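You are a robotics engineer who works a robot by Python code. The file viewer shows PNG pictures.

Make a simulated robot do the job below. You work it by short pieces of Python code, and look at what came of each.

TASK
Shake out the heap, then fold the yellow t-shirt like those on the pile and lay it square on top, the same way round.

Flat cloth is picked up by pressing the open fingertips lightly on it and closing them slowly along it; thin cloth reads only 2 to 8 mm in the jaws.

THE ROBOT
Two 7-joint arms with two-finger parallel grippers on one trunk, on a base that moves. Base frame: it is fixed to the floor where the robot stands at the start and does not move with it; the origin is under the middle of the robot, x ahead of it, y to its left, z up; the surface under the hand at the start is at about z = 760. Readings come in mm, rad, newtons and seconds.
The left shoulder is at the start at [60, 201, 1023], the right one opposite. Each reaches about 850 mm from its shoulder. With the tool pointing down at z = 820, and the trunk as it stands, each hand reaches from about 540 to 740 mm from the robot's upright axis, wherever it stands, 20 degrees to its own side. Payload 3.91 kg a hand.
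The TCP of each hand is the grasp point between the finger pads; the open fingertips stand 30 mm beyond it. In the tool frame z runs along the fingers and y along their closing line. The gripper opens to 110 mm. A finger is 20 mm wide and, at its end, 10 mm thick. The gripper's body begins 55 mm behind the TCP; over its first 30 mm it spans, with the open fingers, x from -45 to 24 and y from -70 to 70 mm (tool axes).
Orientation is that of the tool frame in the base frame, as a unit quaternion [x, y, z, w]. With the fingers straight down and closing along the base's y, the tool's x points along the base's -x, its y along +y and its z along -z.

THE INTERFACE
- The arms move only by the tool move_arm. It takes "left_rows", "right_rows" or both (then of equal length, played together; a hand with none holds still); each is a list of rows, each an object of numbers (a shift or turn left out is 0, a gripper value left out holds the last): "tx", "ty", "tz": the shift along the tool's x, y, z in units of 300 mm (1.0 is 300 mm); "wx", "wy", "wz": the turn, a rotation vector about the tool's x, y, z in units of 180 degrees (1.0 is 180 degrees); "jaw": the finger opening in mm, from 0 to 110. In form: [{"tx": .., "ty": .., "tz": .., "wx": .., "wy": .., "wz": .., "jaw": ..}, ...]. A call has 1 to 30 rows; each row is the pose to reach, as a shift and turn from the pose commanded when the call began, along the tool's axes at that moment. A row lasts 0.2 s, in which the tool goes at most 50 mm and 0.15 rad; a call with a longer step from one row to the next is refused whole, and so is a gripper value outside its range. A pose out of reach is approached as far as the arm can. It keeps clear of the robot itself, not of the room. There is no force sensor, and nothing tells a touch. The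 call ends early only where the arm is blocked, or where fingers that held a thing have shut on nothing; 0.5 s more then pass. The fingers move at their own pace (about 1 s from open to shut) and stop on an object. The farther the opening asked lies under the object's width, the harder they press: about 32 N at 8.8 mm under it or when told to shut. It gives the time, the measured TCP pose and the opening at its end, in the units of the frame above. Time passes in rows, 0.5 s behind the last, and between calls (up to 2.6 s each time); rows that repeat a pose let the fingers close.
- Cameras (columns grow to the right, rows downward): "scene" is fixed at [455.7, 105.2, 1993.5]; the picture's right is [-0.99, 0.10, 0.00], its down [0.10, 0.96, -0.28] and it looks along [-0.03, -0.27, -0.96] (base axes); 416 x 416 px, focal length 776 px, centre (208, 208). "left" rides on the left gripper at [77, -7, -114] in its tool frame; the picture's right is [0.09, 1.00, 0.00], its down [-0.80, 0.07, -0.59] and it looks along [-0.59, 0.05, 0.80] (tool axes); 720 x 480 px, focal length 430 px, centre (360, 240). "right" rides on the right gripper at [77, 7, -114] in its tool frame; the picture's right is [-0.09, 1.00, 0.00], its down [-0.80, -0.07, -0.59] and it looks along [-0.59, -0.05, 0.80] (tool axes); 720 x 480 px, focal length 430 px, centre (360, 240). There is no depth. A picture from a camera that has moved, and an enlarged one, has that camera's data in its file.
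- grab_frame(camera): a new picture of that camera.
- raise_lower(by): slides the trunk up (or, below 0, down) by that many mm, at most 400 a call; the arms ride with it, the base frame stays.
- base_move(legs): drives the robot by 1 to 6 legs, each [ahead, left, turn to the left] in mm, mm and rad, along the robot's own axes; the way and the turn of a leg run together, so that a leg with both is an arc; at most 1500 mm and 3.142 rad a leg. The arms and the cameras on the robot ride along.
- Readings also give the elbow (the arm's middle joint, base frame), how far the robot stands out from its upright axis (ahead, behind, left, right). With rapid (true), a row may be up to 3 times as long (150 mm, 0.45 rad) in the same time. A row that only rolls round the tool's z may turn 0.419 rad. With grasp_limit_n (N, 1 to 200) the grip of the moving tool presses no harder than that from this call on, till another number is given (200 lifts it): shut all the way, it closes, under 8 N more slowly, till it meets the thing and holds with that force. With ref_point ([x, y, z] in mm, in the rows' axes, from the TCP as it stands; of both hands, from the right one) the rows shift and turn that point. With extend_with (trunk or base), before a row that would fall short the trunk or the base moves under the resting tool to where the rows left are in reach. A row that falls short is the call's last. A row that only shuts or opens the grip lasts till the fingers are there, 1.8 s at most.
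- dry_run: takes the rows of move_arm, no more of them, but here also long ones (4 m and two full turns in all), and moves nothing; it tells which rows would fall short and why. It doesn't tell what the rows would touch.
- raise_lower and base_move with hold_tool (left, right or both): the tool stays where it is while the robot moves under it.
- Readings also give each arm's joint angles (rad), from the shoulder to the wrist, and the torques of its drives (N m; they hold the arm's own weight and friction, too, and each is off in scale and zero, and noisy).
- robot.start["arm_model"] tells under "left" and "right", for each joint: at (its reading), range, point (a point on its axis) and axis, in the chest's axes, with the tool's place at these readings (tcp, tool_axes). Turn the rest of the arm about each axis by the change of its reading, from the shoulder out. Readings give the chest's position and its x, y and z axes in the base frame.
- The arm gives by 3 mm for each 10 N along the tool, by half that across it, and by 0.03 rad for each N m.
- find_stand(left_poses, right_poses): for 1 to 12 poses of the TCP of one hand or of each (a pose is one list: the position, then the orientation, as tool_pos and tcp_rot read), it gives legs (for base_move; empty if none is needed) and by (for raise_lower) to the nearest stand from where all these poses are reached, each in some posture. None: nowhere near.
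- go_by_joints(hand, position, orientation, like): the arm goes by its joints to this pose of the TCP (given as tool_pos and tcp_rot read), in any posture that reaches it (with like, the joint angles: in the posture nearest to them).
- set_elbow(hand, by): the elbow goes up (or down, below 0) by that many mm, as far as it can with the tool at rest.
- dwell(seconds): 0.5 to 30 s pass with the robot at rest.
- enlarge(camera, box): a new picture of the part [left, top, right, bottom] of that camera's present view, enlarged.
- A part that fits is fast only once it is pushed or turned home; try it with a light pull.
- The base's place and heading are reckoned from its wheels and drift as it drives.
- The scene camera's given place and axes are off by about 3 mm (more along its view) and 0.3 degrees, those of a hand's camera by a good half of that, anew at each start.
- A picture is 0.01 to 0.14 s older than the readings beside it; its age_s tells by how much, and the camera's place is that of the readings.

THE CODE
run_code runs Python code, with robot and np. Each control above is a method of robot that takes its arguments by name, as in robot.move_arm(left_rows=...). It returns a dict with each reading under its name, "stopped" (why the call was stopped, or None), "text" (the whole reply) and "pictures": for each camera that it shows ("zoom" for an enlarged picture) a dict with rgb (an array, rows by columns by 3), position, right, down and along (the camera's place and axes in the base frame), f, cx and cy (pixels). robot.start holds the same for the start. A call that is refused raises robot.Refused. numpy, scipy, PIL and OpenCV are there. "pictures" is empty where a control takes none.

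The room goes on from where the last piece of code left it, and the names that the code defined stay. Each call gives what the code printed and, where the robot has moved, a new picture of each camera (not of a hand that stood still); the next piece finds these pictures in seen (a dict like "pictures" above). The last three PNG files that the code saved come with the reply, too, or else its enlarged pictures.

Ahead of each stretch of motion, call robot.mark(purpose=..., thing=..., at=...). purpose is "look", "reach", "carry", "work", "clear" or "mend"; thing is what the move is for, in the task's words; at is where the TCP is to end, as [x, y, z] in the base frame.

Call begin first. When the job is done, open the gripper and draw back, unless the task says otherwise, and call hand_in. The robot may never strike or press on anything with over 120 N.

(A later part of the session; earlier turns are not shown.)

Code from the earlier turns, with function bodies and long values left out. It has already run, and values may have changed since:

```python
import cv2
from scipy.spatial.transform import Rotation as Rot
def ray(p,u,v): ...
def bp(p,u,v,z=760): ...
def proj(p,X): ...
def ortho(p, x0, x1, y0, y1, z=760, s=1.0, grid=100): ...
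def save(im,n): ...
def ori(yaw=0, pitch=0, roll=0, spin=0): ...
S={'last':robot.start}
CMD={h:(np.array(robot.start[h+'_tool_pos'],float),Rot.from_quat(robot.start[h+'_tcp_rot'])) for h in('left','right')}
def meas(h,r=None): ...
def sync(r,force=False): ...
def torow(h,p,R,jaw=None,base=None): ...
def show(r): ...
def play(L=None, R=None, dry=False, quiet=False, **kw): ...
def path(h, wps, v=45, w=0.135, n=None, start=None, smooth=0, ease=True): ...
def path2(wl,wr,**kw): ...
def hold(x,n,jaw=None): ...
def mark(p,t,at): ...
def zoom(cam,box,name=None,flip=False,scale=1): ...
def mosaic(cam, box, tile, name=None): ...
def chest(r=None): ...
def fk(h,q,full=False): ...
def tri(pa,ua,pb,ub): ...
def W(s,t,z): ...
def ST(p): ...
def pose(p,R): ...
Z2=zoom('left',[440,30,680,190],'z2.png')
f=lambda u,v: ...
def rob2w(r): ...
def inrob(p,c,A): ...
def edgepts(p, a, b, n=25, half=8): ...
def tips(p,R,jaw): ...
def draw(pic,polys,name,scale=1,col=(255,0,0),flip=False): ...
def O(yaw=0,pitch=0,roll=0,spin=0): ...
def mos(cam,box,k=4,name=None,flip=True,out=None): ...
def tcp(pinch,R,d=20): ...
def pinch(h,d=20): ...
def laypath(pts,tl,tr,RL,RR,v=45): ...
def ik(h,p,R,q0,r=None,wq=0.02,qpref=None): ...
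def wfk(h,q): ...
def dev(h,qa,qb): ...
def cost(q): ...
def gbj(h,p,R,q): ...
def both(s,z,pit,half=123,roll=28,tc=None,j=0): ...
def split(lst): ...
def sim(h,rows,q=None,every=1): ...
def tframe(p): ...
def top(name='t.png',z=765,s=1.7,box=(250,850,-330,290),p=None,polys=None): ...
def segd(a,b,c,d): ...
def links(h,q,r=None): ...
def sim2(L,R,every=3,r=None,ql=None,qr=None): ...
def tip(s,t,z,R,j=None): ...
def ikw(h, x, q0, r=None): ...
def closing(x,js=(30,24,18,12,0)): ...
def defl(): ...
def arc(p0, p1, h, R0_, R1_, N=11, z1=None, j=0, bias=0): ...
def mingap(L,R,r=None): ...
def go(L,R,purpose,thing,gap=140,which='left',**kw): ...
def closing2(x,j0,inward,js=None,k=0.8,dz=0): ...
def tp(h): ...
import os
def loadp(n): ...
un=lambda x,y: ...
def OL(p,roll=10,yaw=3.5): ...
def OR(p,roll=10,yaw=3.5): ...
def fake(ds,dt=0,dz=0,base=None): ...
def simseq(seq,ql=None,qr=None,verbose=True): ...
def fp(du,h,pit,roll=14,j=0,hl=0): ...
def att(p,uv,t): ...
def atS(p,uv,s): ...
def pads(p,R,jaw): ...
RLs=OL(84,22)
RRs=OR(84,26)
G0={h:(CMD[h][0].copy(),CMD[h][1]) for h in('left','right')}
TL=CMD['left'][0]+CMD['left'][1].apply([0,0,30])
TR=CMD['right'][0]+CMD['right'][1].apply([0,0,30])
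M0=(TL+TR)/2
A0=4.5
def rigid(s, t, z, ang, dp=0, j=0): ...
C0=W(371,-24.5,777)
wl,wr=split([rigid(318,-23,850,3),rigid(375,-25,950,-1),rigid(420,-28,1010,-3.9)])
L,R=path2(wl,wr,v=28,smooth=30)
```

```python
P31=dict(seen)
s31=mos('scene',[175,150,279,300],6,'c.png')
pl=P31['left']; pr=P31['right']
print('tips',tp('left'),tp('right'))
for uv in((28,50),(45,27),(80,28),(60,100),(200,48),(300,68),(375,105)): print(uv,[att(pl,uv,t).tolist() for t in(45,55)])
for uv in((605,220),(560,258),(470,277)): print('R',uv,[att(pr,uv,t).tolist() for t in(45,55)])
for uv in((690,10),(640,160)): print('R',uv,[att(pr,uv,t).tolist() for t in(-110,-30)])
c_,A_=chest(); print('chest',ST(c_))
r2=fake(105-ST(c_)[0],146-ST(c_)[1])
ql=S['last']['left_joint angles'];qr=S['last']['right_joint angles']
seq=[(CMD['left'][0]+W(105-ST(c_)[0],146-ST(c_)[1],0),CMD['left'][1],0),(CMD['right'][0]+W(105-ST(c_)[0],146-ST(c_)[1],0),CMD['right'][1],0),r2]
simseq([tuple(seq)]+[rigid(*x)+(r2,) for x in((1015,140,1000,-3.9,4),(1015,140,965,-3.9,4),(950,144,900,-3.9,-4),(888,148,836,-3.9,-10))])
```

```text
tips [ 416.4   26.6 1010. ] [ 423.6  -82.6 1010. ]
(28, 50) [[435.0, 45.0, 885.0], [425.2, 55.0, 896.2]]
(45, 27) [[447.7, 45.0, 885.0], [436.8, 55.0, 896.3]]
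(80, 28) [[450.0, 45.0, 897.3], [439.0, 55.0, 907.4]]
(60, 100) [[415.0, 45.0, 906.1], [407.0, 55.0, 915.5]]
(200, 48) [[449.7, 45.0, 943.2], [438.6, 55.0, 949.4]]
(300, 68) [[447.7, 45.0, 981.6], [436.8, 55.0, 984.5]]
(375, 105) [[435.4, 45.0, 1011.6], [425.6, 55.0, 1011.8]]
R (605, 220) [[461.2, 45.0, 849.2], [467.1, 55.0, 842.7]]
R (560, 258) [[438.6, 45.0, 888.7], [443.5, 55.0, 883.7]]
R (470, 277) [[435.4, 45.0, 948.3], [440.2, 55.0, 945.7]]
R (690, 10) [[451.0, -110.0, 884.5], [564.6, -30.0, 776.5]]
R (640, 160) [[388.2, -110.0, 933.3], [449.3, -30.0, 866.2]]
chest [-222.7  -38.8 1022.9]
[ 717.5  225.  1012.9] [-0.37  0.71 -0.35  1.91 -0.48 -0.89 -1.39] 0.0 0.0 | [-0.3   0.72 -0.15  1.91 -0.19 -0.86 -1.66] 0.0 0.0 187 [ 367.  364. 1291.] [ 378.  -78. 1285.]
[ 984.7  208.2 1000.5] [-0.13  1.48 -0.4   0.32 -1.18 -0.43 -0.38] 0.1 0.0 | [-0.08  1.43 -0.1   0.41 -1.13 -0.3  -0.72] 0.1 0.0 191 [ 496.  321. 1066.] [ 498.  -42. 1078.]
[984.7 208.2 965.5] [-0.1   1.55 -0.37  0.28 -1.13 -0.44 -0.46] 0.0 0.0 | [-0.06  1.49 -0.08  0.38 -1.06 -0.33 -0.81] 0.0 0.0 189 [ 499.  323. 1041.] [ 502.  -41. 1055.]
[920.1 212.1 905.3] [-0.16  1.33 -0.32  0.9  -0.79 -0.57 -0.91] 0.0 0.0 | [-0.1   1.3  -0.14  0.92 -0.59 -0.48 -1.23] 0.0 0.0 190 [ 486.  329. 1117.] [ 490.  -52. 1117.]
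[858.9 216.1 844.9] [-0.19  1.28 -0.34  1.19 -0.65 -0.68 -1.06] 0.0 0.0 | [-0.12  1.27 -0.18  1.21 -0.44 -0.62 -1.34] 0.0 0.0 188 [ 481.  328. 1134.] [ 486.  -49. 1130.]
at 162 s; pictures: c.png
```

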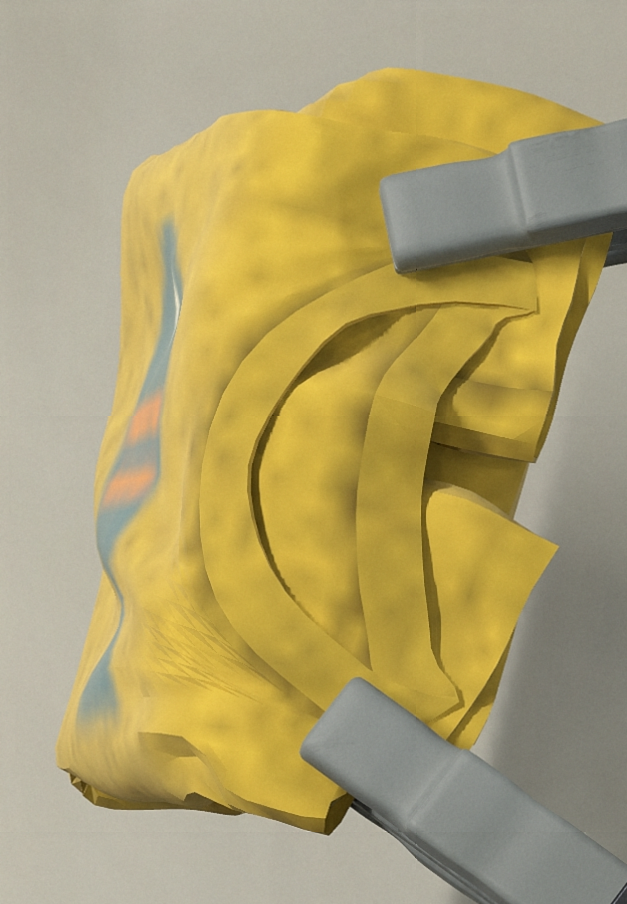

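```python
x=tri(s31,(75,785),pl,(50,32)); print('fold end',ST(x[0]),x[1])
mark('carry','the folded yellow t-shirt',CMD['left'][0]+W(321,183,0))
r=robot.base_move(legs=[[322,179,0]]); 
old={h:(CMD[h][0].copy(),CMD[h][1]) for h in CMD}
sync(r,True); show(r); print(r['text'][:200])
print(tp('left'),tp('right'),ST(chest()[0]))
```

```text
fold end [474.   23.6 860.8] 7.9
t 164.7 stopped None
  left [746.9, 12.2, 1012.9] [0.675, 0.307, 0.254, 0.621] open 5.0 q [-0.37, 0.702, -0.354, 1.92, -0.482, -0.892, -1.388] elb [447.0, 244.0, 1293.0]
  right [715.0, -117.7, 1012.5] [0.533, -0.511, 0.445, -0.505] open 7.5 q [-0.307, 0.716, -0.154, 1.92, -0.18, -0.871, -1.674] elb [334.0, -183.0, 1286.0]
  base [134.1, 110.0, -0.275] chest [136.8, 107.7, 1022.9]
clock: 164.7
left_tool_pos: [746.9, 12.2, 1012.9]
left_tcp_rot: [0.675, 0.307, 0.254, 0.621]
left_opening: 5.0
left_joint angles: [-0.37, 0.702, -0.354, 1.92, -0.482, -0.892, -1.388]
left_joint torque
[ 738.6  213.  1009.9] [ 746.5  103.7 1009.7] [ 100.1  142.5 1022.9]
at 165 s; pictures: scene, right, left
```

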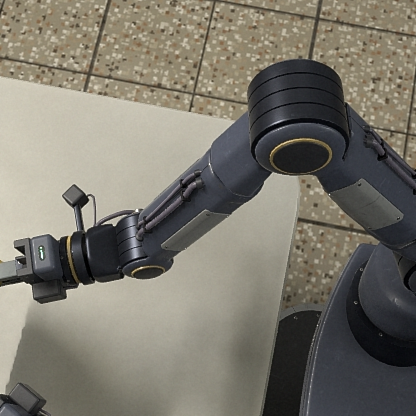

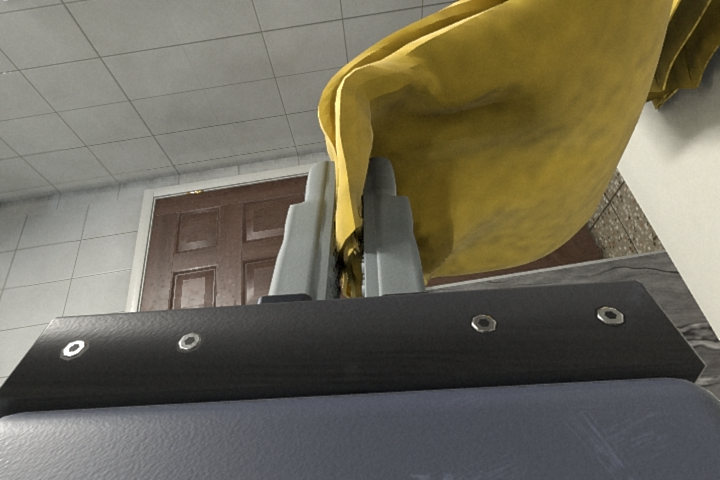

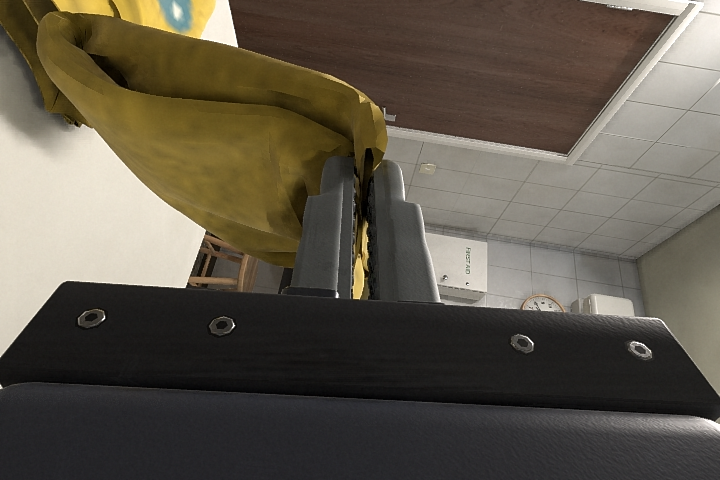

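```python
P32=dict(seen)
l32=mos('left',[0,0,240,160],3,None)
r32=mos('right',[600,0,720,130],6,None)
pts={'eye':(975,92.4,819.4),'hemL3':(875,236,763.8),'hemL':(877.5,233.6,805.8),'shL':(882.7,230,817),'neckL':(853,192.3,812.7),'neckL3':(850.4,195,770.5),'shR':(869,52.7,818),'neckR':(844.3,93.6,813),'farR':(1050,46,820),'nose':(990,72.8,820)}
def dots(p,name,sc=1):
    im=cv2.resize(np.ascontiguousarray(p['rgb']),None,fx=sc,fy=sc,interpolation=cv2.INTER_CUBIC)
    for k,v in pts.items():
        u=proj(p,W(*v))*sc
        if abs(u).max()<3000: cv2.circle(im,(int(u[0]),int(u[1])),4,(255,0,0),1); cv2.putText(im,k,(int(u[0])+5,int(u[1])),0,.45,(255,0,0),1)
    save(im,name)
dots(l32,'a.png',1.5); dots(r32,'b.png')
```

```text
at 167 s; pictures: a.png, b.png
```

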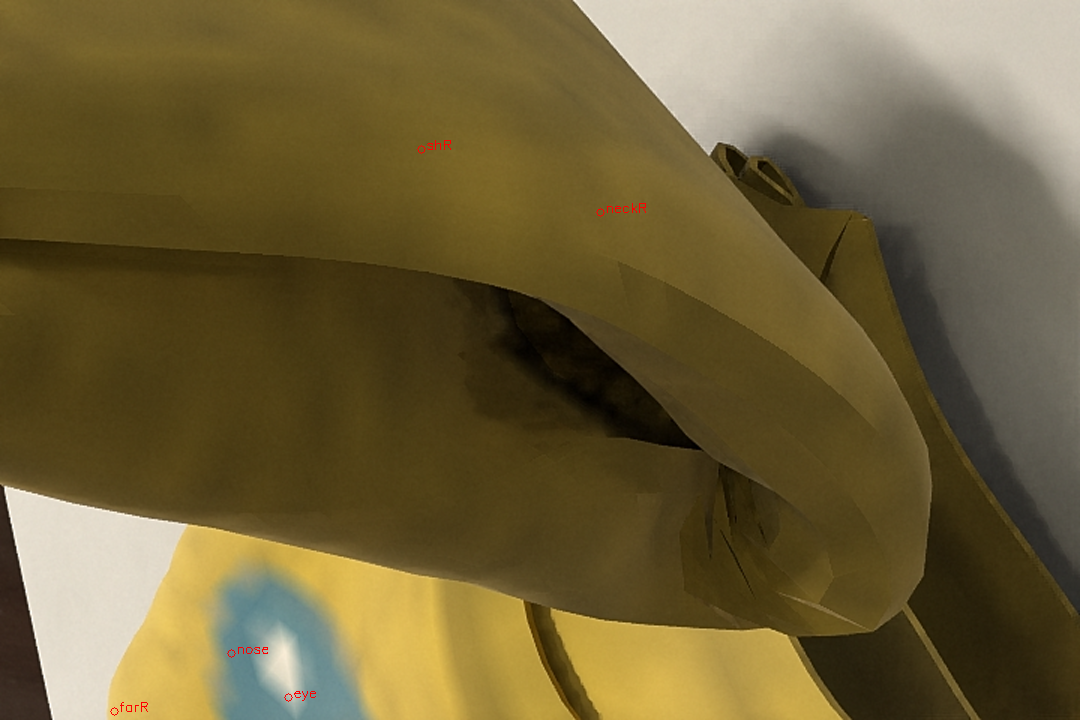

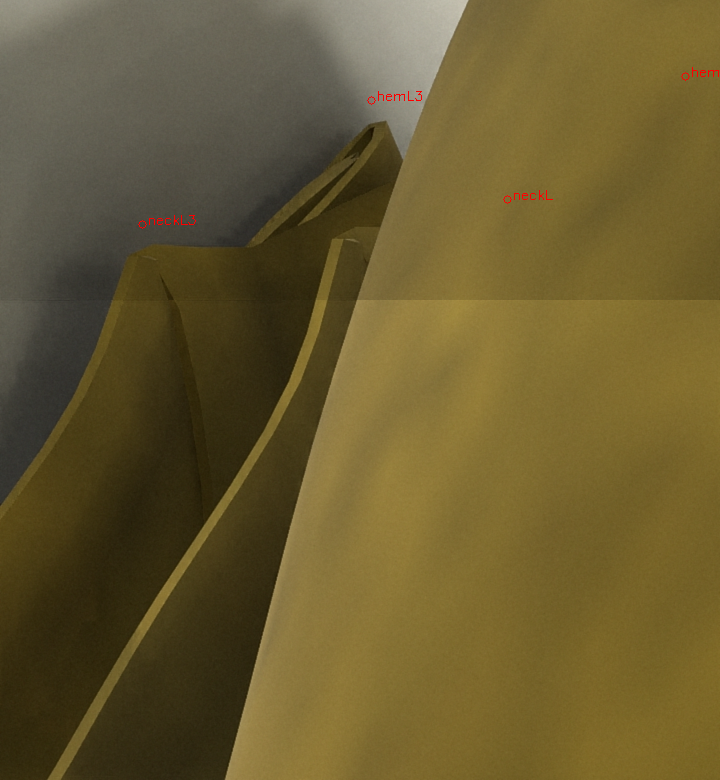

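```python
print('eye',ST(bp(l32,280/1.5,662/1.5,819.4)),pts['eye'])
print('neckR3',ST(bp(l32,866/1.5,217/1.5,765)),ST(bp(Z2,258,78,765)))
print('hemL3',ST(bp(r32,380,123,763.8)),pts['hemL3'])
print('neckL3',ST(bp(r32,132,256,770.5)),pts['neckL3'])
print('neckL2',ST(bp(r32,336,240,791)),ST(bp(Z2,521,108,791)))
for h in('left','right'): print(h,np.degrees((CMD[h][1]*old[h][1].inv()).as_rotvec()).round(2),ST(CMD[h][0]-old[h][0]))
```

```text
eye [973.8  85.7 819.4] (975, 92.4, 819.4)
neckR3 [842.7  85.8 765. ] [844.1  98.2 765. ]
hemL3 [878.2 234.9 763.8] (875, 236, 763.8)
neckL3 [851.7 191.7 770.5] (850.4, 195, 770.5)
neckL2 [855.8 193.2 791. ] [853.  195.9 791. ]
left [0.14 0.09 0.41] [322.1 186.1   0. ]
right [-0.22 -0.11  0.32] [ 3.229e+02  1.861e+02 -3.000e-01]
at 167 s; pictures: none, as the robot has not moved
```

```python
FL,FR=rigid(889,144,831,-3.9)
fL=FL[0]+FL[1].apply([0,0,30]); fR=FR[0]+FR[1].apply([0,0,30]); print(ST(fL),ST(fR))
UP=W(np.cos(np.radians(-3.9)),np.sin(np.radians(-3.9)),0)
def lay(du,h,dp,k=None,j=0,dt=0):
    k=h/140 if k is None else k; k=min(k,1)
    a,b=rigid(889,144,831,-3.9,dp)
    pa=fL+UP*(du+4.5*k)+W(0,dt,h+6.5*k); pb=fR+UP*(du-4.5*k)+W(0,dt,h-6.5*k)
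    return (tcp(pa,a[1],30),a[1],j),(tcp(pb,b[1],30),b[1],j)
wl,wr=split([lay(-40,192,1),lay(70,188,3),lay(108,166,3)])
L,R=path2(wl,wr,v=26,smooth=30)
r=go(L,R,'carry','the folded yellow t-shirt',gap=150)
```

```text
[885.4 198.6 831. ] [892.6  89.4 831. ]
gaps [193, 185, 190, 187, 194, 189, 184, 190, 192, 187, 184, 187] end [-0.15  1.41 -0.32  0.44 -1.18 -0.43 -0.47] [-0.05  1.33  0.03  0.63 -0.89 -0.33 -1.09]
every row is in reach
t 170.4 stopped None
  left [988.2, -83.2, 1005.1] [0.664, 0.29, 0.265, 0.636] open 5.0 q [-0.138, 1.389, -0.253, 0.475, -1.199, -0.421, -0.515] elb [558.0, 175.0, 1096.0]
  right [947.2, -209.9, 993.2] [0.524, -0.498, 0.462, -0.514] open 7.5 q [-0.052, 1.309, 0.024, 0.658, -0.859, -0.339, -1.114] elb [447.0, -204.0, 1111.0]
  base [134.2, 110.0, -0.275] chest [137.7, 107.3, 1022.9]
left off [-0.6 -0.2  0.1] tipz 1003.6
right off [-0.3 -0.4  1.3] tipz 991.9
at 170 s; pictures: scene, right, left
```

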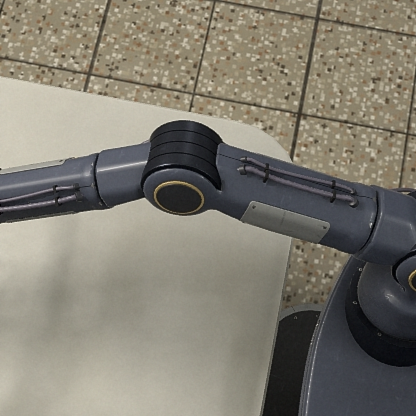

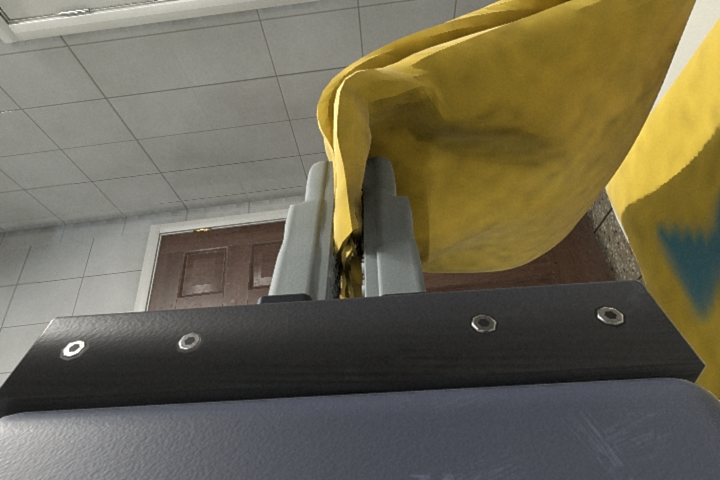

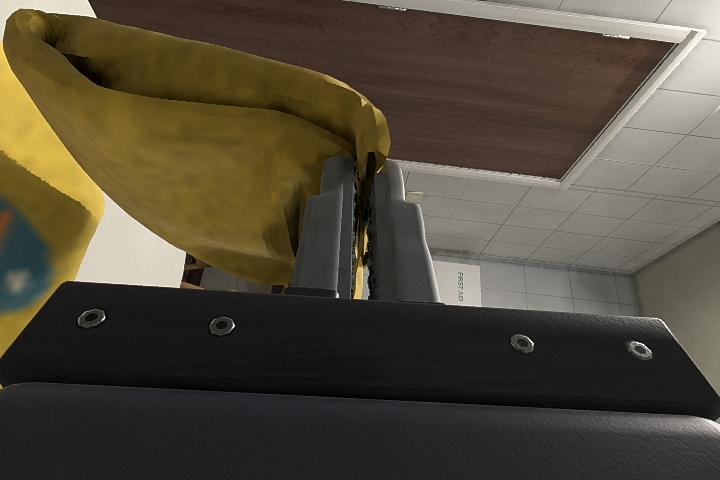

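```python
P33=dict(seen); pl=P33['left']; pr=P33['right']
print('tips',tp('left'),tp('right'))
print('pile farL',ST(bp(pr,606,190,818)),'farR',ST(bp(pl,103,203,818)),'eye',ST(bp(pl,16,280,819.4)))
print('pile left edge',ST(bp(pr,650,297,818)),'right edge',ST(bp(pl,77,280,818)),'far edge',ST(bp(pr,715,35,820)),ST(bp(pl,10,70,820)))
for uv in((5,45),(25,10),(55,15)): print('my left end',uv,[att(pl,uv,t).tolist() for t in(195,205,215)])
for uv in((555,248),(520,268),(600,200)): print('from right',uv,[att(pr,uv,t).tolist() for t in(195,205,215)])
for uv in((110,200),(170,245)): print('my right end',uv,[att(pl,uv,t).tolist() for t in(45,55,65)])
```

```text
tips [ 997.7  191.  1003.5] [995.8  82.4 990.5]
pile farL [1070.8  217.4  818. ] farR [1052.7   39.4  818. ] eye [973.7  85.9 819.4]
pile left edge [989.8 226.5 818. ] right edge [994.2  32.6 818. ] far edge [1061.8   91.3  820. ] [1062.6  154.3  820. ]
my left end (5, 45) [[1037.3, 195.0, 856.0], [1027.0, 205.0, 867.3], [1016.6, 215.0, 878.6]]
my left end (25, 10) [[1058.7, 195.0, 854.5], [1046.7, 205.0, 866.0], [1034.8, 215.0, 877.4]]
my left end (55, 15) [[1058.0, 195.0, 867.4], [1046.1, 205.0, 877.9], [1034.1, 215.0, 888.3]]
from right (555, 248) [[1016.2, 195.0, 879.0], [1021.6, 205.0, 874.3], [1027.0, 215.0, 869.7]]
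from right (520, 268) [[1005.3, 195.0, 903.5], [1010.3, 205.0, 899.9], [1015.3, 215.0, 896.3]]
from right (600, 200) [[1047.6, 195.0, 839.6], [1054.3, 205.0, 833.2], [1061.1, 215.0, 826.9]]
my right end (110, 200) [[1052.9, 45.0, 825.6], [1047.6, 55.0, 831.9], [1042.2, 65.0, 838.2]]
my right end (170, 245) [[1023.0, 45.0, 877.9], [1018.7, 55.0, 882.3], [1014.4, 65.0, 886.8]]
at 170 s; pictures: none, as the robot has not moved
```

```python
wl,wr=split([lay(116,128,2,dt=5),lay(100,108,-3,k=.85,dt=4),lay(55,62,-14,k=.5,dt=2),lay(18,22,-14,k=.15),lay(2,3,-10,k=0)])
L,R=path2(wl,wr,v=17,w=.08,smooth=8)
r=go(L,R,'carry','the folded yellow t-shirt',gap=150)
```

```text
gaps [185, 195, 189, 187, 191, 193, 188, 187, 192, 186, 197, 191, 186, 190] end [-0.19  1.31 -0.35  1.14 -0.67 -0.66 -1.03] [-0.11  1.28 -0.18  1.18 -0.45 -0.6  -1.32]
every row is in reach
t 174.6 stopped None
  left [885.0, -44.1, 842.3] [0.711, 0.347, 0.205, 0.576] open 5.0 q [-0.175, 1.299, -0.319, 1.157, -0.663, -0.663, -1.061] elb [550.0, 177.0, 1128.0]
  right [851.9, -173.9, 843.0] [-0.55, 0.566, -0.387, 0.477] open 7.5 q [-0.11, 1.271, -0.171, 1.194, -0.442, -0.609, -1.347] elb [446.0, -190.0, 1130.0]
  base [134.2, 110.0, -0.275] chest [137.0, 107.5, 1023.5]
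left off [-1.5  0.1  0.7] tipz 834.7
right off [-1.7 -0.2  1.5] tipz 835.6
at 175 s; pictures: scene, right, left
```

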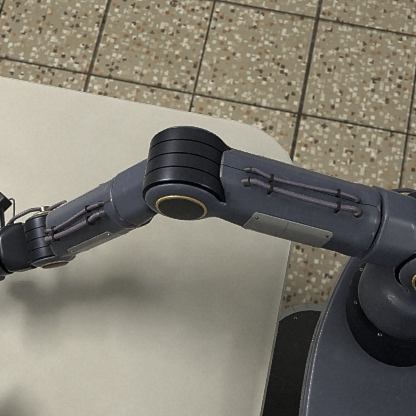

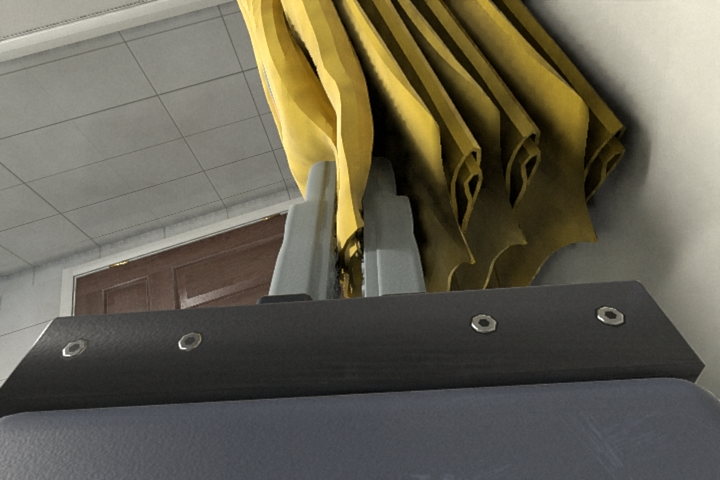

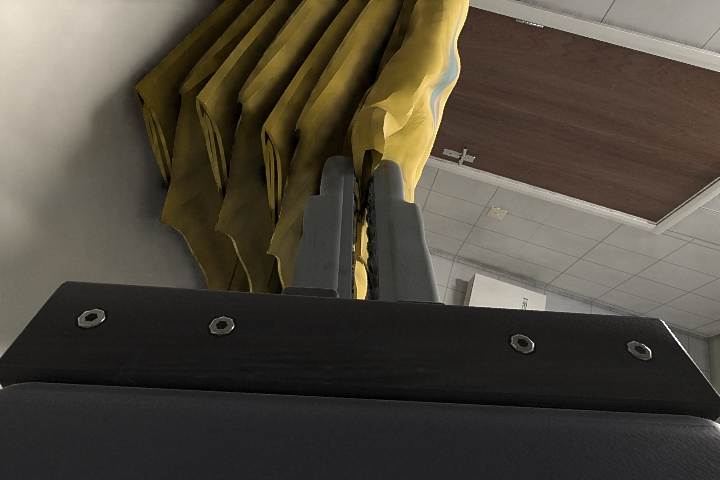

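```python
P34=dict(seen)
l34=mos('left',[120,0,480,300],3,'a.png')
r34=mos('right',[230,0,650,300],3,'b.png')
pl=P34['left']; pr=P34['right']
print('tips',tp('left'),tp('right'))
print('shL',ST(bp(pl,297,128,817)),'hemL',ST(bp(pl,263,128,805.8)),'hemL3',ST(bp(pl,136,90,763.8)))
print('shR',ST(bp(pr,438,127,817)),'hemR',ST(bp(pr,480,150,804)),'hemR3',ST(bp(pr,624,128,766)),'neckR',ST(bp(pr,473,262,811)))
```

```text
tips [887.4 198.5 834. ] [894.6  89.3 834. ]
shL [873.5 231.7 817. ] hemL [872.7 227.8 805.8] hemL3 [871.5 229.1 763.8]
shR [867.   49.5 817. ] hemR [864.8  61.5 804. ] hemR3 [854.1  58.  766. ] neckR [846.   93.1 811. ]
at 178 s; pictures: a.png, b.png
```

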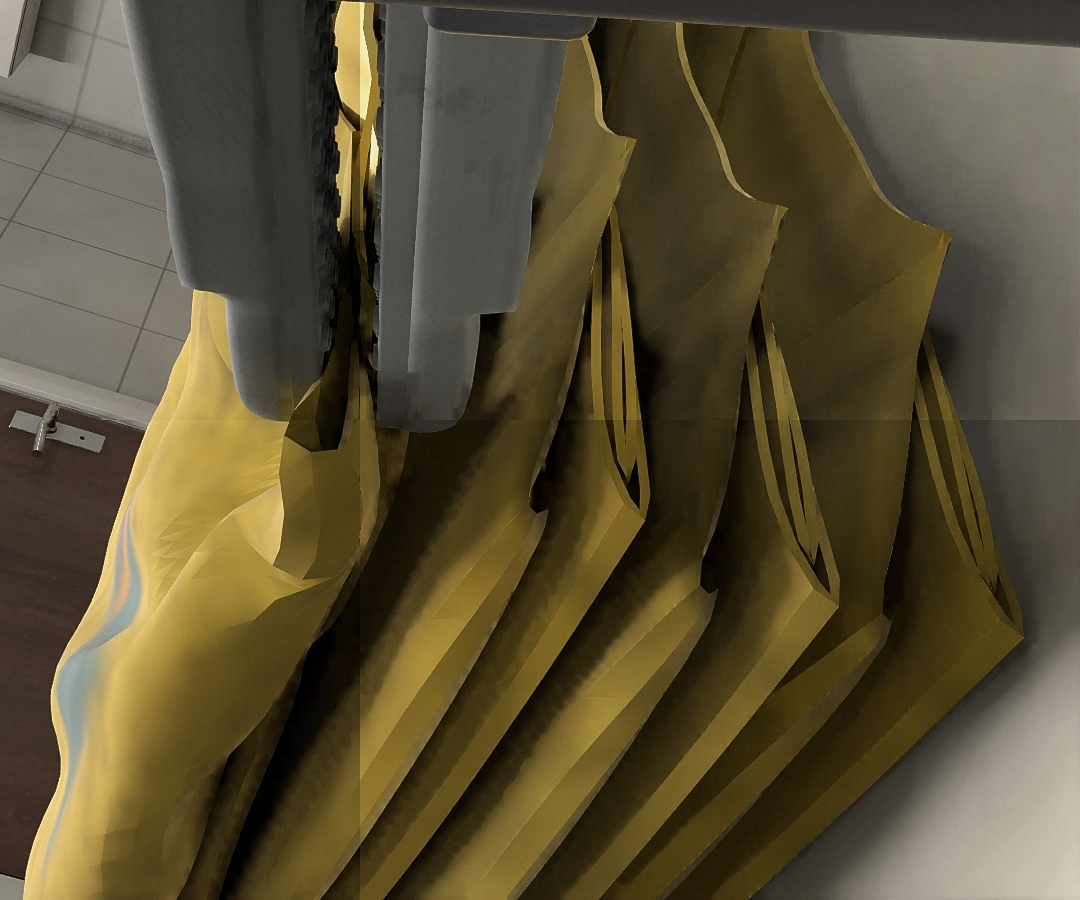

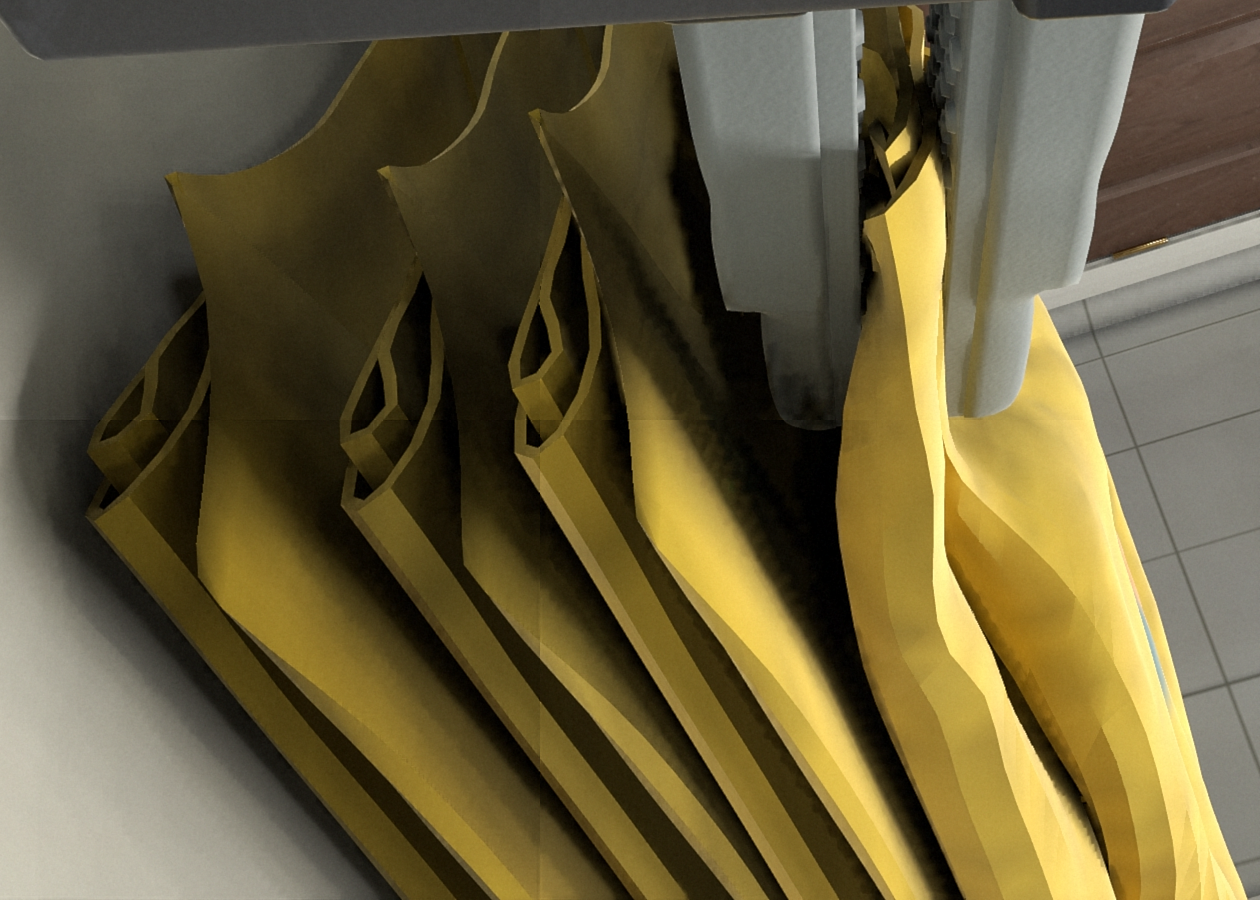

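```python
def out(h,sg):
    p,Rr=CMD[h]; ax=Rr.apply([0,0,1.]); ax[2]=0; ax/=np.linalg.norm(ax)
    a=(p+[0,0,0.5],Rr,19)
    rows=[a,(a[0]+[0,0,.02],Rr,19),(p-ax*12+[0,0,.5],Rr,19),(p-ax*32,Rr,19),(p-ax*58+[0,0,-1],Rr,19)]
    Rf=OL(62,10,-4) if sg>0 else OR(62,10,-4)
    rows+=path(h,[(p-ax*95+[0,0,15],Rr,40),(W(770,140+sg*190,1000),Rf,110)],start=rows[-1][:2],v=36,smooth=30,n=8)
    return rows
L=out('left',1); R=out('right',-1)
r=go(L,R,'clear','the folded yellow t-shirt',gap=150)
```

```text
gaps [193, 193, 206, 217, 239, 251, 276, 297, 323, 342, 372, 389, 400] end [-0.21  0.64 -0.29  1.63 -0.88 -0.24 -0.92] [-0.27  0.63 -0.36  1.68 -0.26 -0.23 -1.41]
every row is in reach
t 184.9 stopped None
  left [831.7, 94.8, 999.6] [0.728, 0.446, 0.232, 0.465] open 110.0 q [-0.229, 0.642, -0.325, 1.642, -0.881, -0.265, -0.911] elb [450.0, 280.0, 1294.0]
  right [722.5, -269.2, 999.4] [-0.522, 0.677, -0.379, 0.354] open 109.8 q [-0.272, 0.625, -0.365, 1.689, -0.265, -0.236, -1.408] elb [308.0, -196.0, 1299.0]
  base [134.2, 110.1, -0.275] chest [136.7, 107.7, 1023.4]
left off [-0.6 -0.2 -0.4] tipz 985.8
right off [-0.6 -0.2 -0.6] tipz 985.5
at 185 s; pictures: scene, right, left
```

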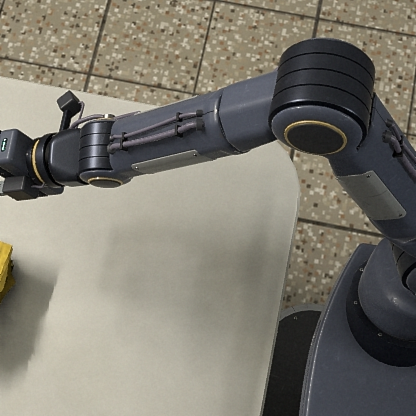

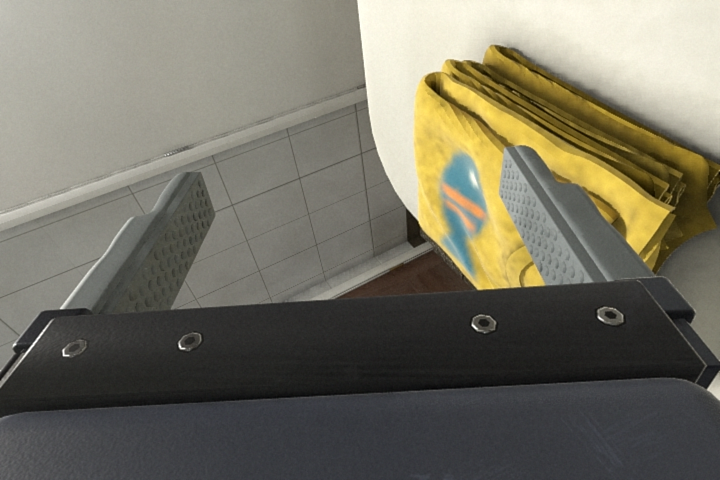

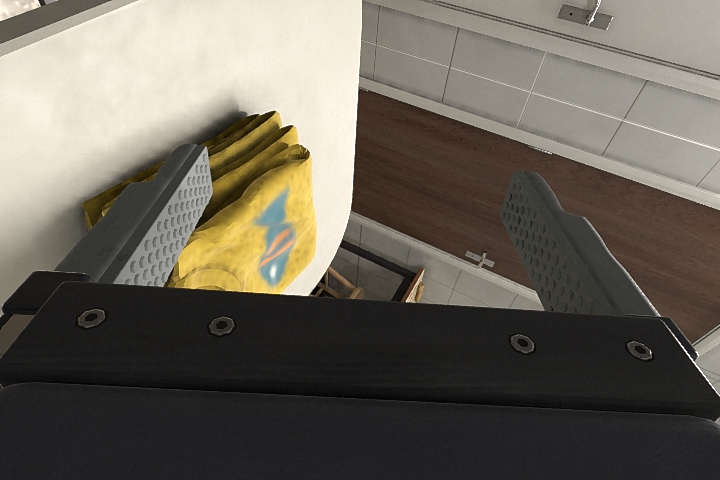

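```python
P35=dict(seen)
r35=mos('right',[400,20,720,300],3,None); l35=mos('left',[60,90,340,300],3,None); s35=mos('scene',[0,220,70,340],6,None)
pts.update({'farL':(1068,217,820),'farR3':(1048,42,775),'hemR3':(854,58,766)})
dots(r35,'a.png'); dots(l35,'b.png'); save(s35['rgb'],'c.png')
```

```text
at 185 s; pictures: a.png, b.png, c.png
```

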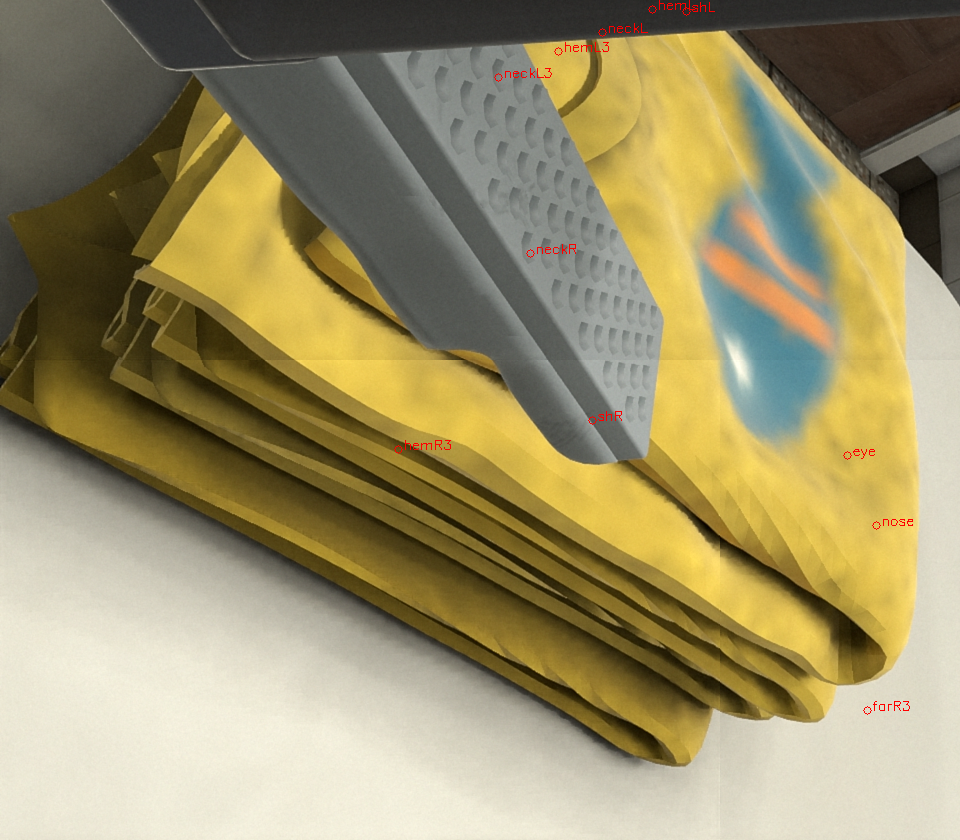

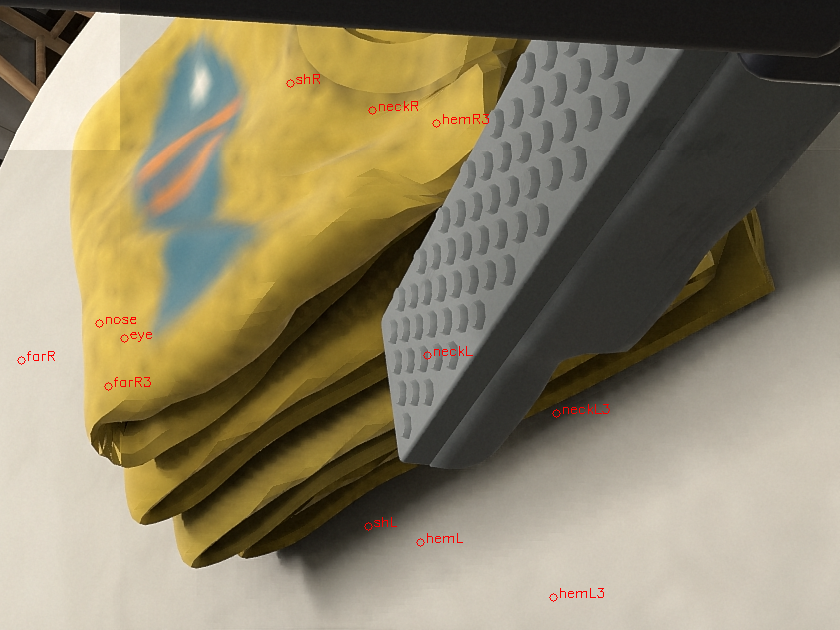

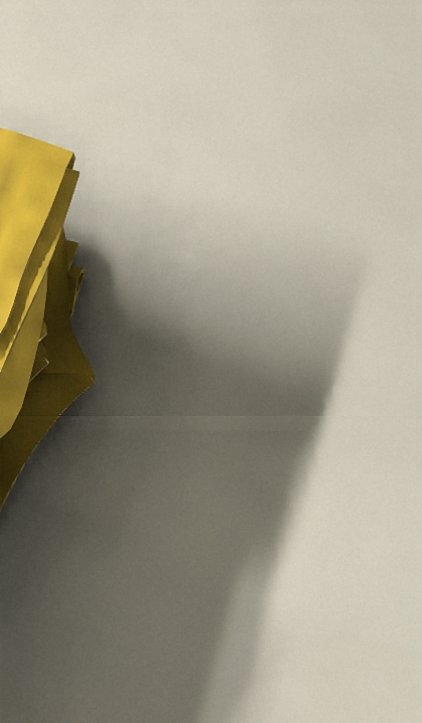

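```python
x=tri(r35,(12,215),s35,(94,379)); print('neckR bottom',ST(x[0]),x[1],' was ~(843,92,765)')
print(' by z',ST(bp(r35,12,215,765)),ST(bp(s35,94,379,765)))
x=tri(r35,(112,193),s35,(48,362)); print('neckR 2nd',ST(x[0]),x[1])
x=tri(r35,(140,268),s35,(74,153)); print('my hemR',ST(x[0]),x[1])
print('hemL3',ST(bp(l35,773,291,763.8)),'was (875,233)')
print('hemR3',ST(bp(s35,82,270,766)))
x=tri(r35,(738,362),l35,(201,83)); print('my eye',ST(x[0]),x[1])
x=tri(r35,(770,442),l35,(200,36)); print('my nose',ST(x[0]),x[1])
x=tri(r35,(900,215),l35,(92,440)); print('my farL',ST(x[0]),x[1])
x=tri(r35,(895,660),l35,(80,135)); print('my farR',ST(x[0]),x[1])
for k,uv,z in[('farR b',(685,762),768),('farR 2',(765,717),790),('farR 3',(822,718),810),('farR mine',(872,680),830)]: print(k,ST(bp(r35,*uv,z)))
for k,uv,z in[('farL b',(243,556),768),('farL 2',(192,566),790),('farL 3',(142,523),810),('farL mine',(105,460),832)]: print(k,ST(bp(l35,*uv,z)))
```

```text
neckR bottom [752.5  65.7 767.2] 2.1  was ~(843,92,765)
 by z [754.3  67.5 765. ] [752.   65.4 765. ]
neckR 2nd [759.7  66.3 787.6] 2.2
my hemR [753.4  19.  832.6] 1.1
hemL3 [788.2 197.5 763.8] was (875,233)
hemR3 [762.4  37.6 766. ]
my eye [880.8  62.7 851.4] 3.4
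my nose [881.   37.5 855.6] 14.8
my farL [956.3 167.6 852.7] 4.2
my farR [955.3   8.2 849.1] 0.3
farR b [966.9   6.5 768. ]
farR 2 [974.9  15.3 790. ]
farR 3 [975.8   9.5 810. ]
farR mine [972.2  13.5 830. ]
farL b [985.  163.2 768. ]
farL 2 [986.7 174.2 790. ]
farL 3 [986.3 164.7 810. ]
farL mine [975.1 154.5 832. ]
at 185 s; pictures: none, as the robot has not moved
```

```python
def pf(c,ang,u,v):
    a=np.radians(ang); return c[0]+u*np.cos(a)-v*np.sin(a), c[1]+u*np.sin(a)+v*np.cos(a)
Cn=(867,99.5); An=-7.4; Ct=(954,133.5); At=-3.9
def pushL(c,ang,u,z=773,p=47): return tip(*pf(c,ang,u,0),z,O(ang,p),110)
def pushR(c,ang,v,z=778,u=-52): return tip(*pf(c,ang,u,v),z,O(ang,42,38,90),0)
L=path('left',[pushL(Cn,An,-165,850),pushL(Cn,An,-135)],v=36,smooth=40)
R=path('right',[pushR(Cn,An,-140,850),pushR(Cn,An,-116)],n=len(L),smooth=40)
L2=path('left',[pushL(Cn,An,-105),pushL(Ct,At,-98)],start=L[-1][:2],v=15); R2=path('right',[pushR(Cn,An,-101),pushR(Ct,At,-97)],start=R[-1][:2],n=len(L2))
sim2(L+L2,R+R2,2)
d=play(L+L2,R+R2,dry=True)
```

```text
0 [-0.28  0.66 -0.37  1.65 -0.78 -0.26 -0.9 ] 0.0 [-0.21  0.63 -0.29  1.67 -0.31 -0.22 -1.39] 0.0 gap 395.0 (np.int64(2), np.int64(2))
2 [-0.47  0.73 -0.52  1.72 -0.45 -0.29 -0.85] 0.0 [ 0.04  0.65 -0.02  1.64 -0.48 -0.15 -1.34] 0.0 gap 369.0 (np.int64(2), np.int64(2))
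4 [-0.61  0.8  -0.59  1.75 -0.18 -0.29 -0.75] 0.0 [ 0.3   0.73  0.29  1.59 -0.61 -0.05 -1.35] 0.0 gap 336.0 (np.int64(2), np.int64(2))
6 [-0.71  0.88 -0.62  1.76  0.05 -0.26 -0.63] 0.0 [ 0.51  0.84  0.57  1.53 -0.67  0.07 -1.45] 0.0 gap 308.0 (np.int64(2), np.int64(2))
8 [-0.8   0.95 -0.64  1.76  0.27 -0.23 -0.49] 0.0 [ 0.65  0.98  0.76  1.45 -0.67  0.21 -1.59] 0.0 gap 293.0 (np.int64(2), np.int64(2))
10 [-0.87  1.02 -0.64  1.74  0.47 -0.19 -0.35] 0.0 [ 0.71  1.12  0.89  1.37 -0.65  0.35 -1.71] 0.0 gap 261.0 (np.int64(2), np.int64(2))
12 [-0.88  1.1  -0.61  1.69  0.63 -0.16 -0.21] 0.0 [ 0.71  1.19  0.87  1.35 -0.67  0.32 -1.73] 0.0 gap 237.0 (np.int64(2), np.int64(2))
14 [-0.78  1.24 -0.53  1.58  0.61 -0.22 -0.19] 0.0 [ 0.69  1.26  0.84  1.32 -0.69  0.27 -1.75] 0.0 gap 210.0 (np.int64(2), np.int64(2))
16 [-0.75  1.28 -0.53  1.52  0.61 -0.21 -0.19] 0.0 [ 0.67  1.27  0.82  1.31 -0.69  0.25 -1.74] 0.0 gap 200.0 (np.int64(2), np.int64(2))
18 [-0.74  1.33 -0.58  1.4   0.63 -0.13 -0.19] 0.0 [ 0.62  1.31  0.83  1.23 -0.69  0.29 -1.75] 0.0 gap 179.0 (np.int64(2), np.int64(2))
20 [-0.71  1.38 -0.64  1.29  0.66 -0.05 -0.18] 0.0 [ 0.57  1.38  0.88  1.09 -0.68  0.37 -1.8 ] 0.0 gap 178.0 (np.int64(2), np.int64(2))
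22 [-0.69  1.44 -0.71  1.17  0.68  0.03 -0.15] 0.0 [ 0.51  1.44  0.92  0.93 -0.67  0.46 -1.86] 0.0 gap 176.0 (np.int64(2), np.int64(2))
24 [-0.65  1.5  -0.79  1.03  0.7   0.13 -0.1 ] 0.0 [ 0.43  1.51  0.97  0.74 -0.65  0.56 -1.94] 0.0 gap 173.0 (np.int64(2), np.int64(2))
25 [-0.65  1.52 -0.81  1.    0.7   0.15 -0.09] 0.0 [ 0.41  1.52  0.98  0.69 -0.65  0.58 -1.96] 0.0 gap 173.0 (np.int64(2), np.int64(2))
every row is in reach
at 185 s; pictures: scene
```

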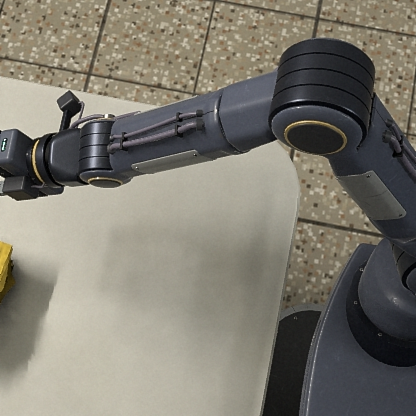

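```python
L=path('left',[(tip(700,215,935,O(-12,55,-5,-45))[0],O(-12,55,-5,-45),110),pushL(Cn,An,-165,845),pushL(Cn,An,-135)],v=36,smooth=40)
R=path('right',[pushR(Cn,An,-145,850),pushR(Cn,An,-118)],n=len(L),smooth=40)
r=go(L,R,'mend','the pile, dragged out of place',gap=150)
```

```text
gaps [399, 380, 368, 358, 345, 339, 327, 316, 300, 291, 279, 260, 243, 229, 212, 208] end [-0.76  1.27 -0.53  1.55  0.59 -0.23 -0.17] [ 0.69  1.28  0.84  1.31 -0.7   0.26 -1.76]
every row is in reach
t 189.2 stopped None
  left [716.0, -89.9, 793.6] [0.193, 0.897, -0.083, 0.389] open 110.0 q [-0.749, 1.262, -0.51, 1.555, 0.606, -0.244, -0.202] elb [427.0, 57.0, 1195.0]
  right [741.3, -250.6, 795.4] [-0.576, 0.678, -0.12, 0.441] open 0.0 q [0.705, 1.283, 0.866, 1.326, -0.789, 0.265, -1.679] elb [312.0, -391.0, 1042.0]
  base [134.2, 110.0, -0.275] chest [136.6, 106.5, 1023.4]
left off [ 0.2 -0.1  0.1] tipz 773.1
right off [-0.2  0.1 -0.2] tipz 777.9
at 189 s; pictures: scene, right, left
```

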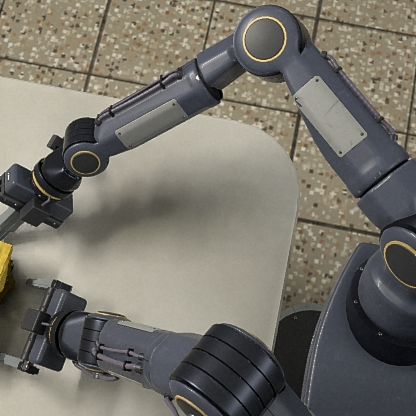

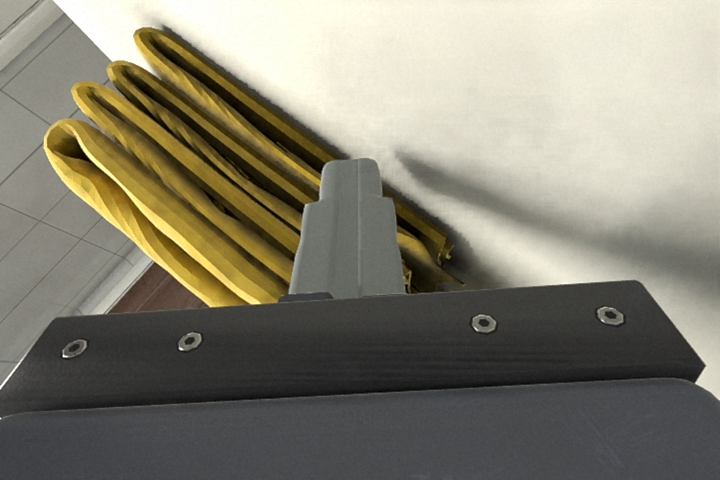

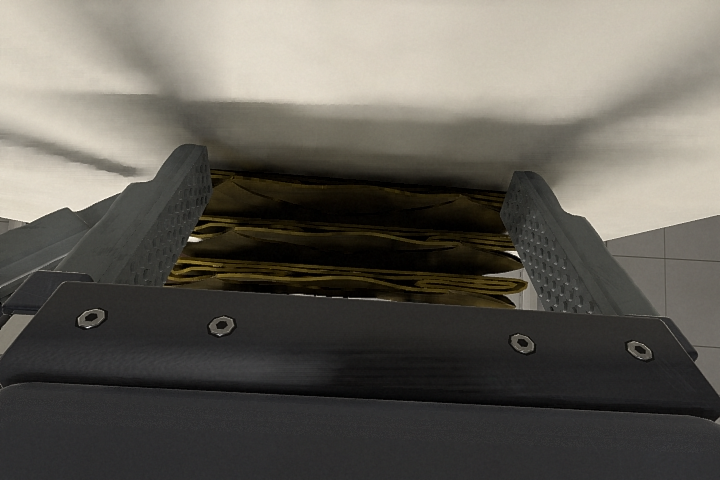

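```python
def mid(f): return (Cn[0]+(Ct[0]-Cn[0])*f,Cn[1]+(Ct[1]-Cn[1])*f),An+(At-An)*f
L=path('left',[pushL(Cn,An,-107)],v=14,n=3,ease=False); R=path('right',[pushR(Cn,An,-102)],n=3,ease=False)
for f_ in(.1,.22,.33):
    L.append(pushL(*mid(f_),-105)); R.append(pushR(*mid(f_),-101))
r=go(L,R,'mend','the pile, dragged out of place',gap=150)
```

```text
gaps [191, 187, 177, 175, 179, 179] end [-0.71  1.37 -0.62  1.31  0.67 -0.07 -0.21] [ 0.61  1.37  0.9   1.15 -0.78  0.35 -1.72]
every row is in reach
t 190.8 stopped None
  left [772.2, -102.7, 794.5] [0.184, 0.899, -0.082, 0.389] open 110.0 q [-0.705, 1.356, -0.606, 1.319, 0.654, -0.075, -0.208] elb [441.0, 47.0, 1165.0]
  right [780.5, -235.1, 796.7] [-0.582, 0.672, -0.114, 0.443] open 0.0 q [0.607, 1.361, 0.901, 1.157, -0.778, 0.347, -1.714] elb [343.0, -369.9, 1025.0]
  base [134.1, 110.0, -0.275] chest [136.3, 106.7, 1023.4]
left off [-0.4 -1.   1. ] tipz 774.0
right off [-0.2 -0.2  1.1] tipz 779.3
at 191 s; pictures: scene, right, left
```

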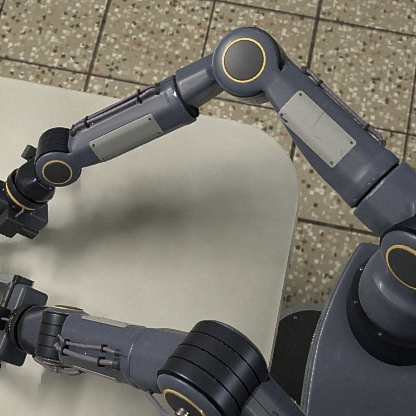

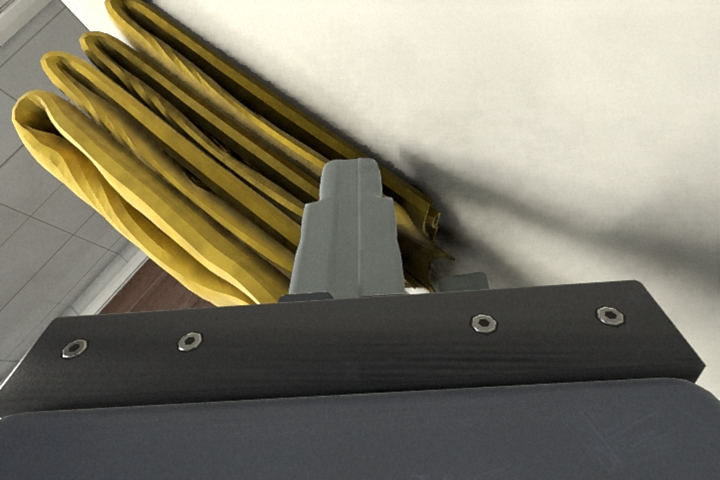

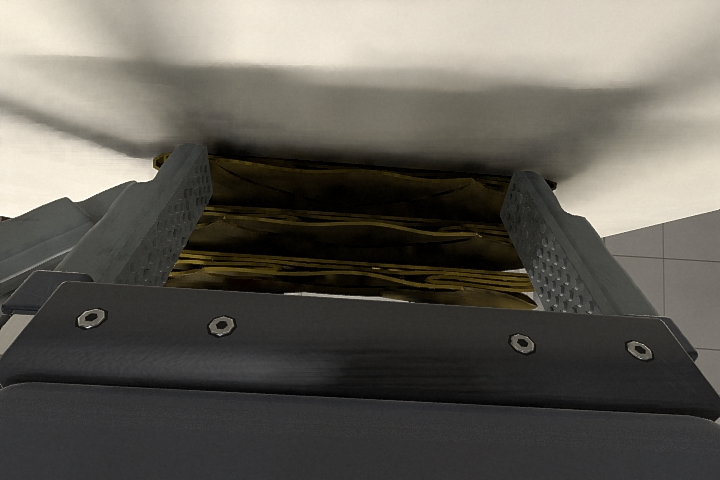

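```python
fs=sorted(x[:-4] for x in os.listdir('pics') if x.endswith('right.png')); print(fs[-3:])
pb_=[loadp(n) for n in fs[-3:]]
for p in pb_: print(ST(p['position']))
pre_=[p for p in pb_ if np.linalg.norm(np.array(p['position'])-seen['right']['position'])>5][-1]
now=seen['right']
for k,a,b,z in[('neckR3',(465,283),(455,258),767),('hemR3',(453,246),(438,214),763),('far2',(110,65),(82,35),793),('far3',(73,90),(43,58),812),('mine',(46,140),(14,112),842)]:
    print(k,ST(bp(pre_,*a,z)),ST(bp(now,*b,z)))
print(mid(.33))
```

```text
['631_right', '634_right', '637_right']
[ 671.5 -139.3 1039.8]
[ 730.7 -152.4  822.3]
[ 766.3 -127.4  823. ]
neckR3 [754.2  77.3 767. ] [794.3  79.2 767. ]
hemR3 [765.9  46.  763. ] [807.7  49.5 763. ]
far2 [1002.9   32.9  793. ] [1038.6   41.9  793. ]
far3 [1758.9  530.1  812. ] [1330.1  212.4  812. ]
mine [902.8 -31.4 842. ] [947.1 -11.6 842. ]
((895.71, 110.72), -6.245)
at 191 s; pictures: none, as the robot has not moved
```

```python
L=path('left',[pushL(Ct,At,-113)],v=13,n=6); R=path('right',[pushR(Ct,At,-97,u=-58)],n=6)
r=go(L,R,'mend','the pile, dragged out of place',gap=150)
now=seen['right']
```

```text
gaps [177, 173, 172, 176, 173, 173] end [-0.66  1.47 -0.76  1.09  0.71  0.09 -0.14] [ 0.44  1.53  1.02  0.75 -0.73  0.57 -1.91]
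every row is in reach
t 192.7 stopped None
  left [825.5, -98.8, 793.9] [0.165, 0.902, -0.073, 0.391] open 110.0 q [-0.656, 1.459, -0.742, 1.101, 0.702, 0.08, -0.152] elb [454.0, 40.0, 1129.0]
  right [841.4, -228.7, 797.3] [-0.597, 0.661, -0.105, 0.443] open 0.0 q [0.447, 1.513, 1.014, 0.771, -0.738, 0.557, -1.887] elb [391.0, -323.0, 992.0]
  base [134.2, 110.0, -0.275] chest [136.5, 106.6, 1023.4]
left off [-0.3 -0.1  0.4] tipz 773.4
right off [-0.9 -0.6  1.7] tipz 779.7
at 193 s; pictures: scene, right, left
```

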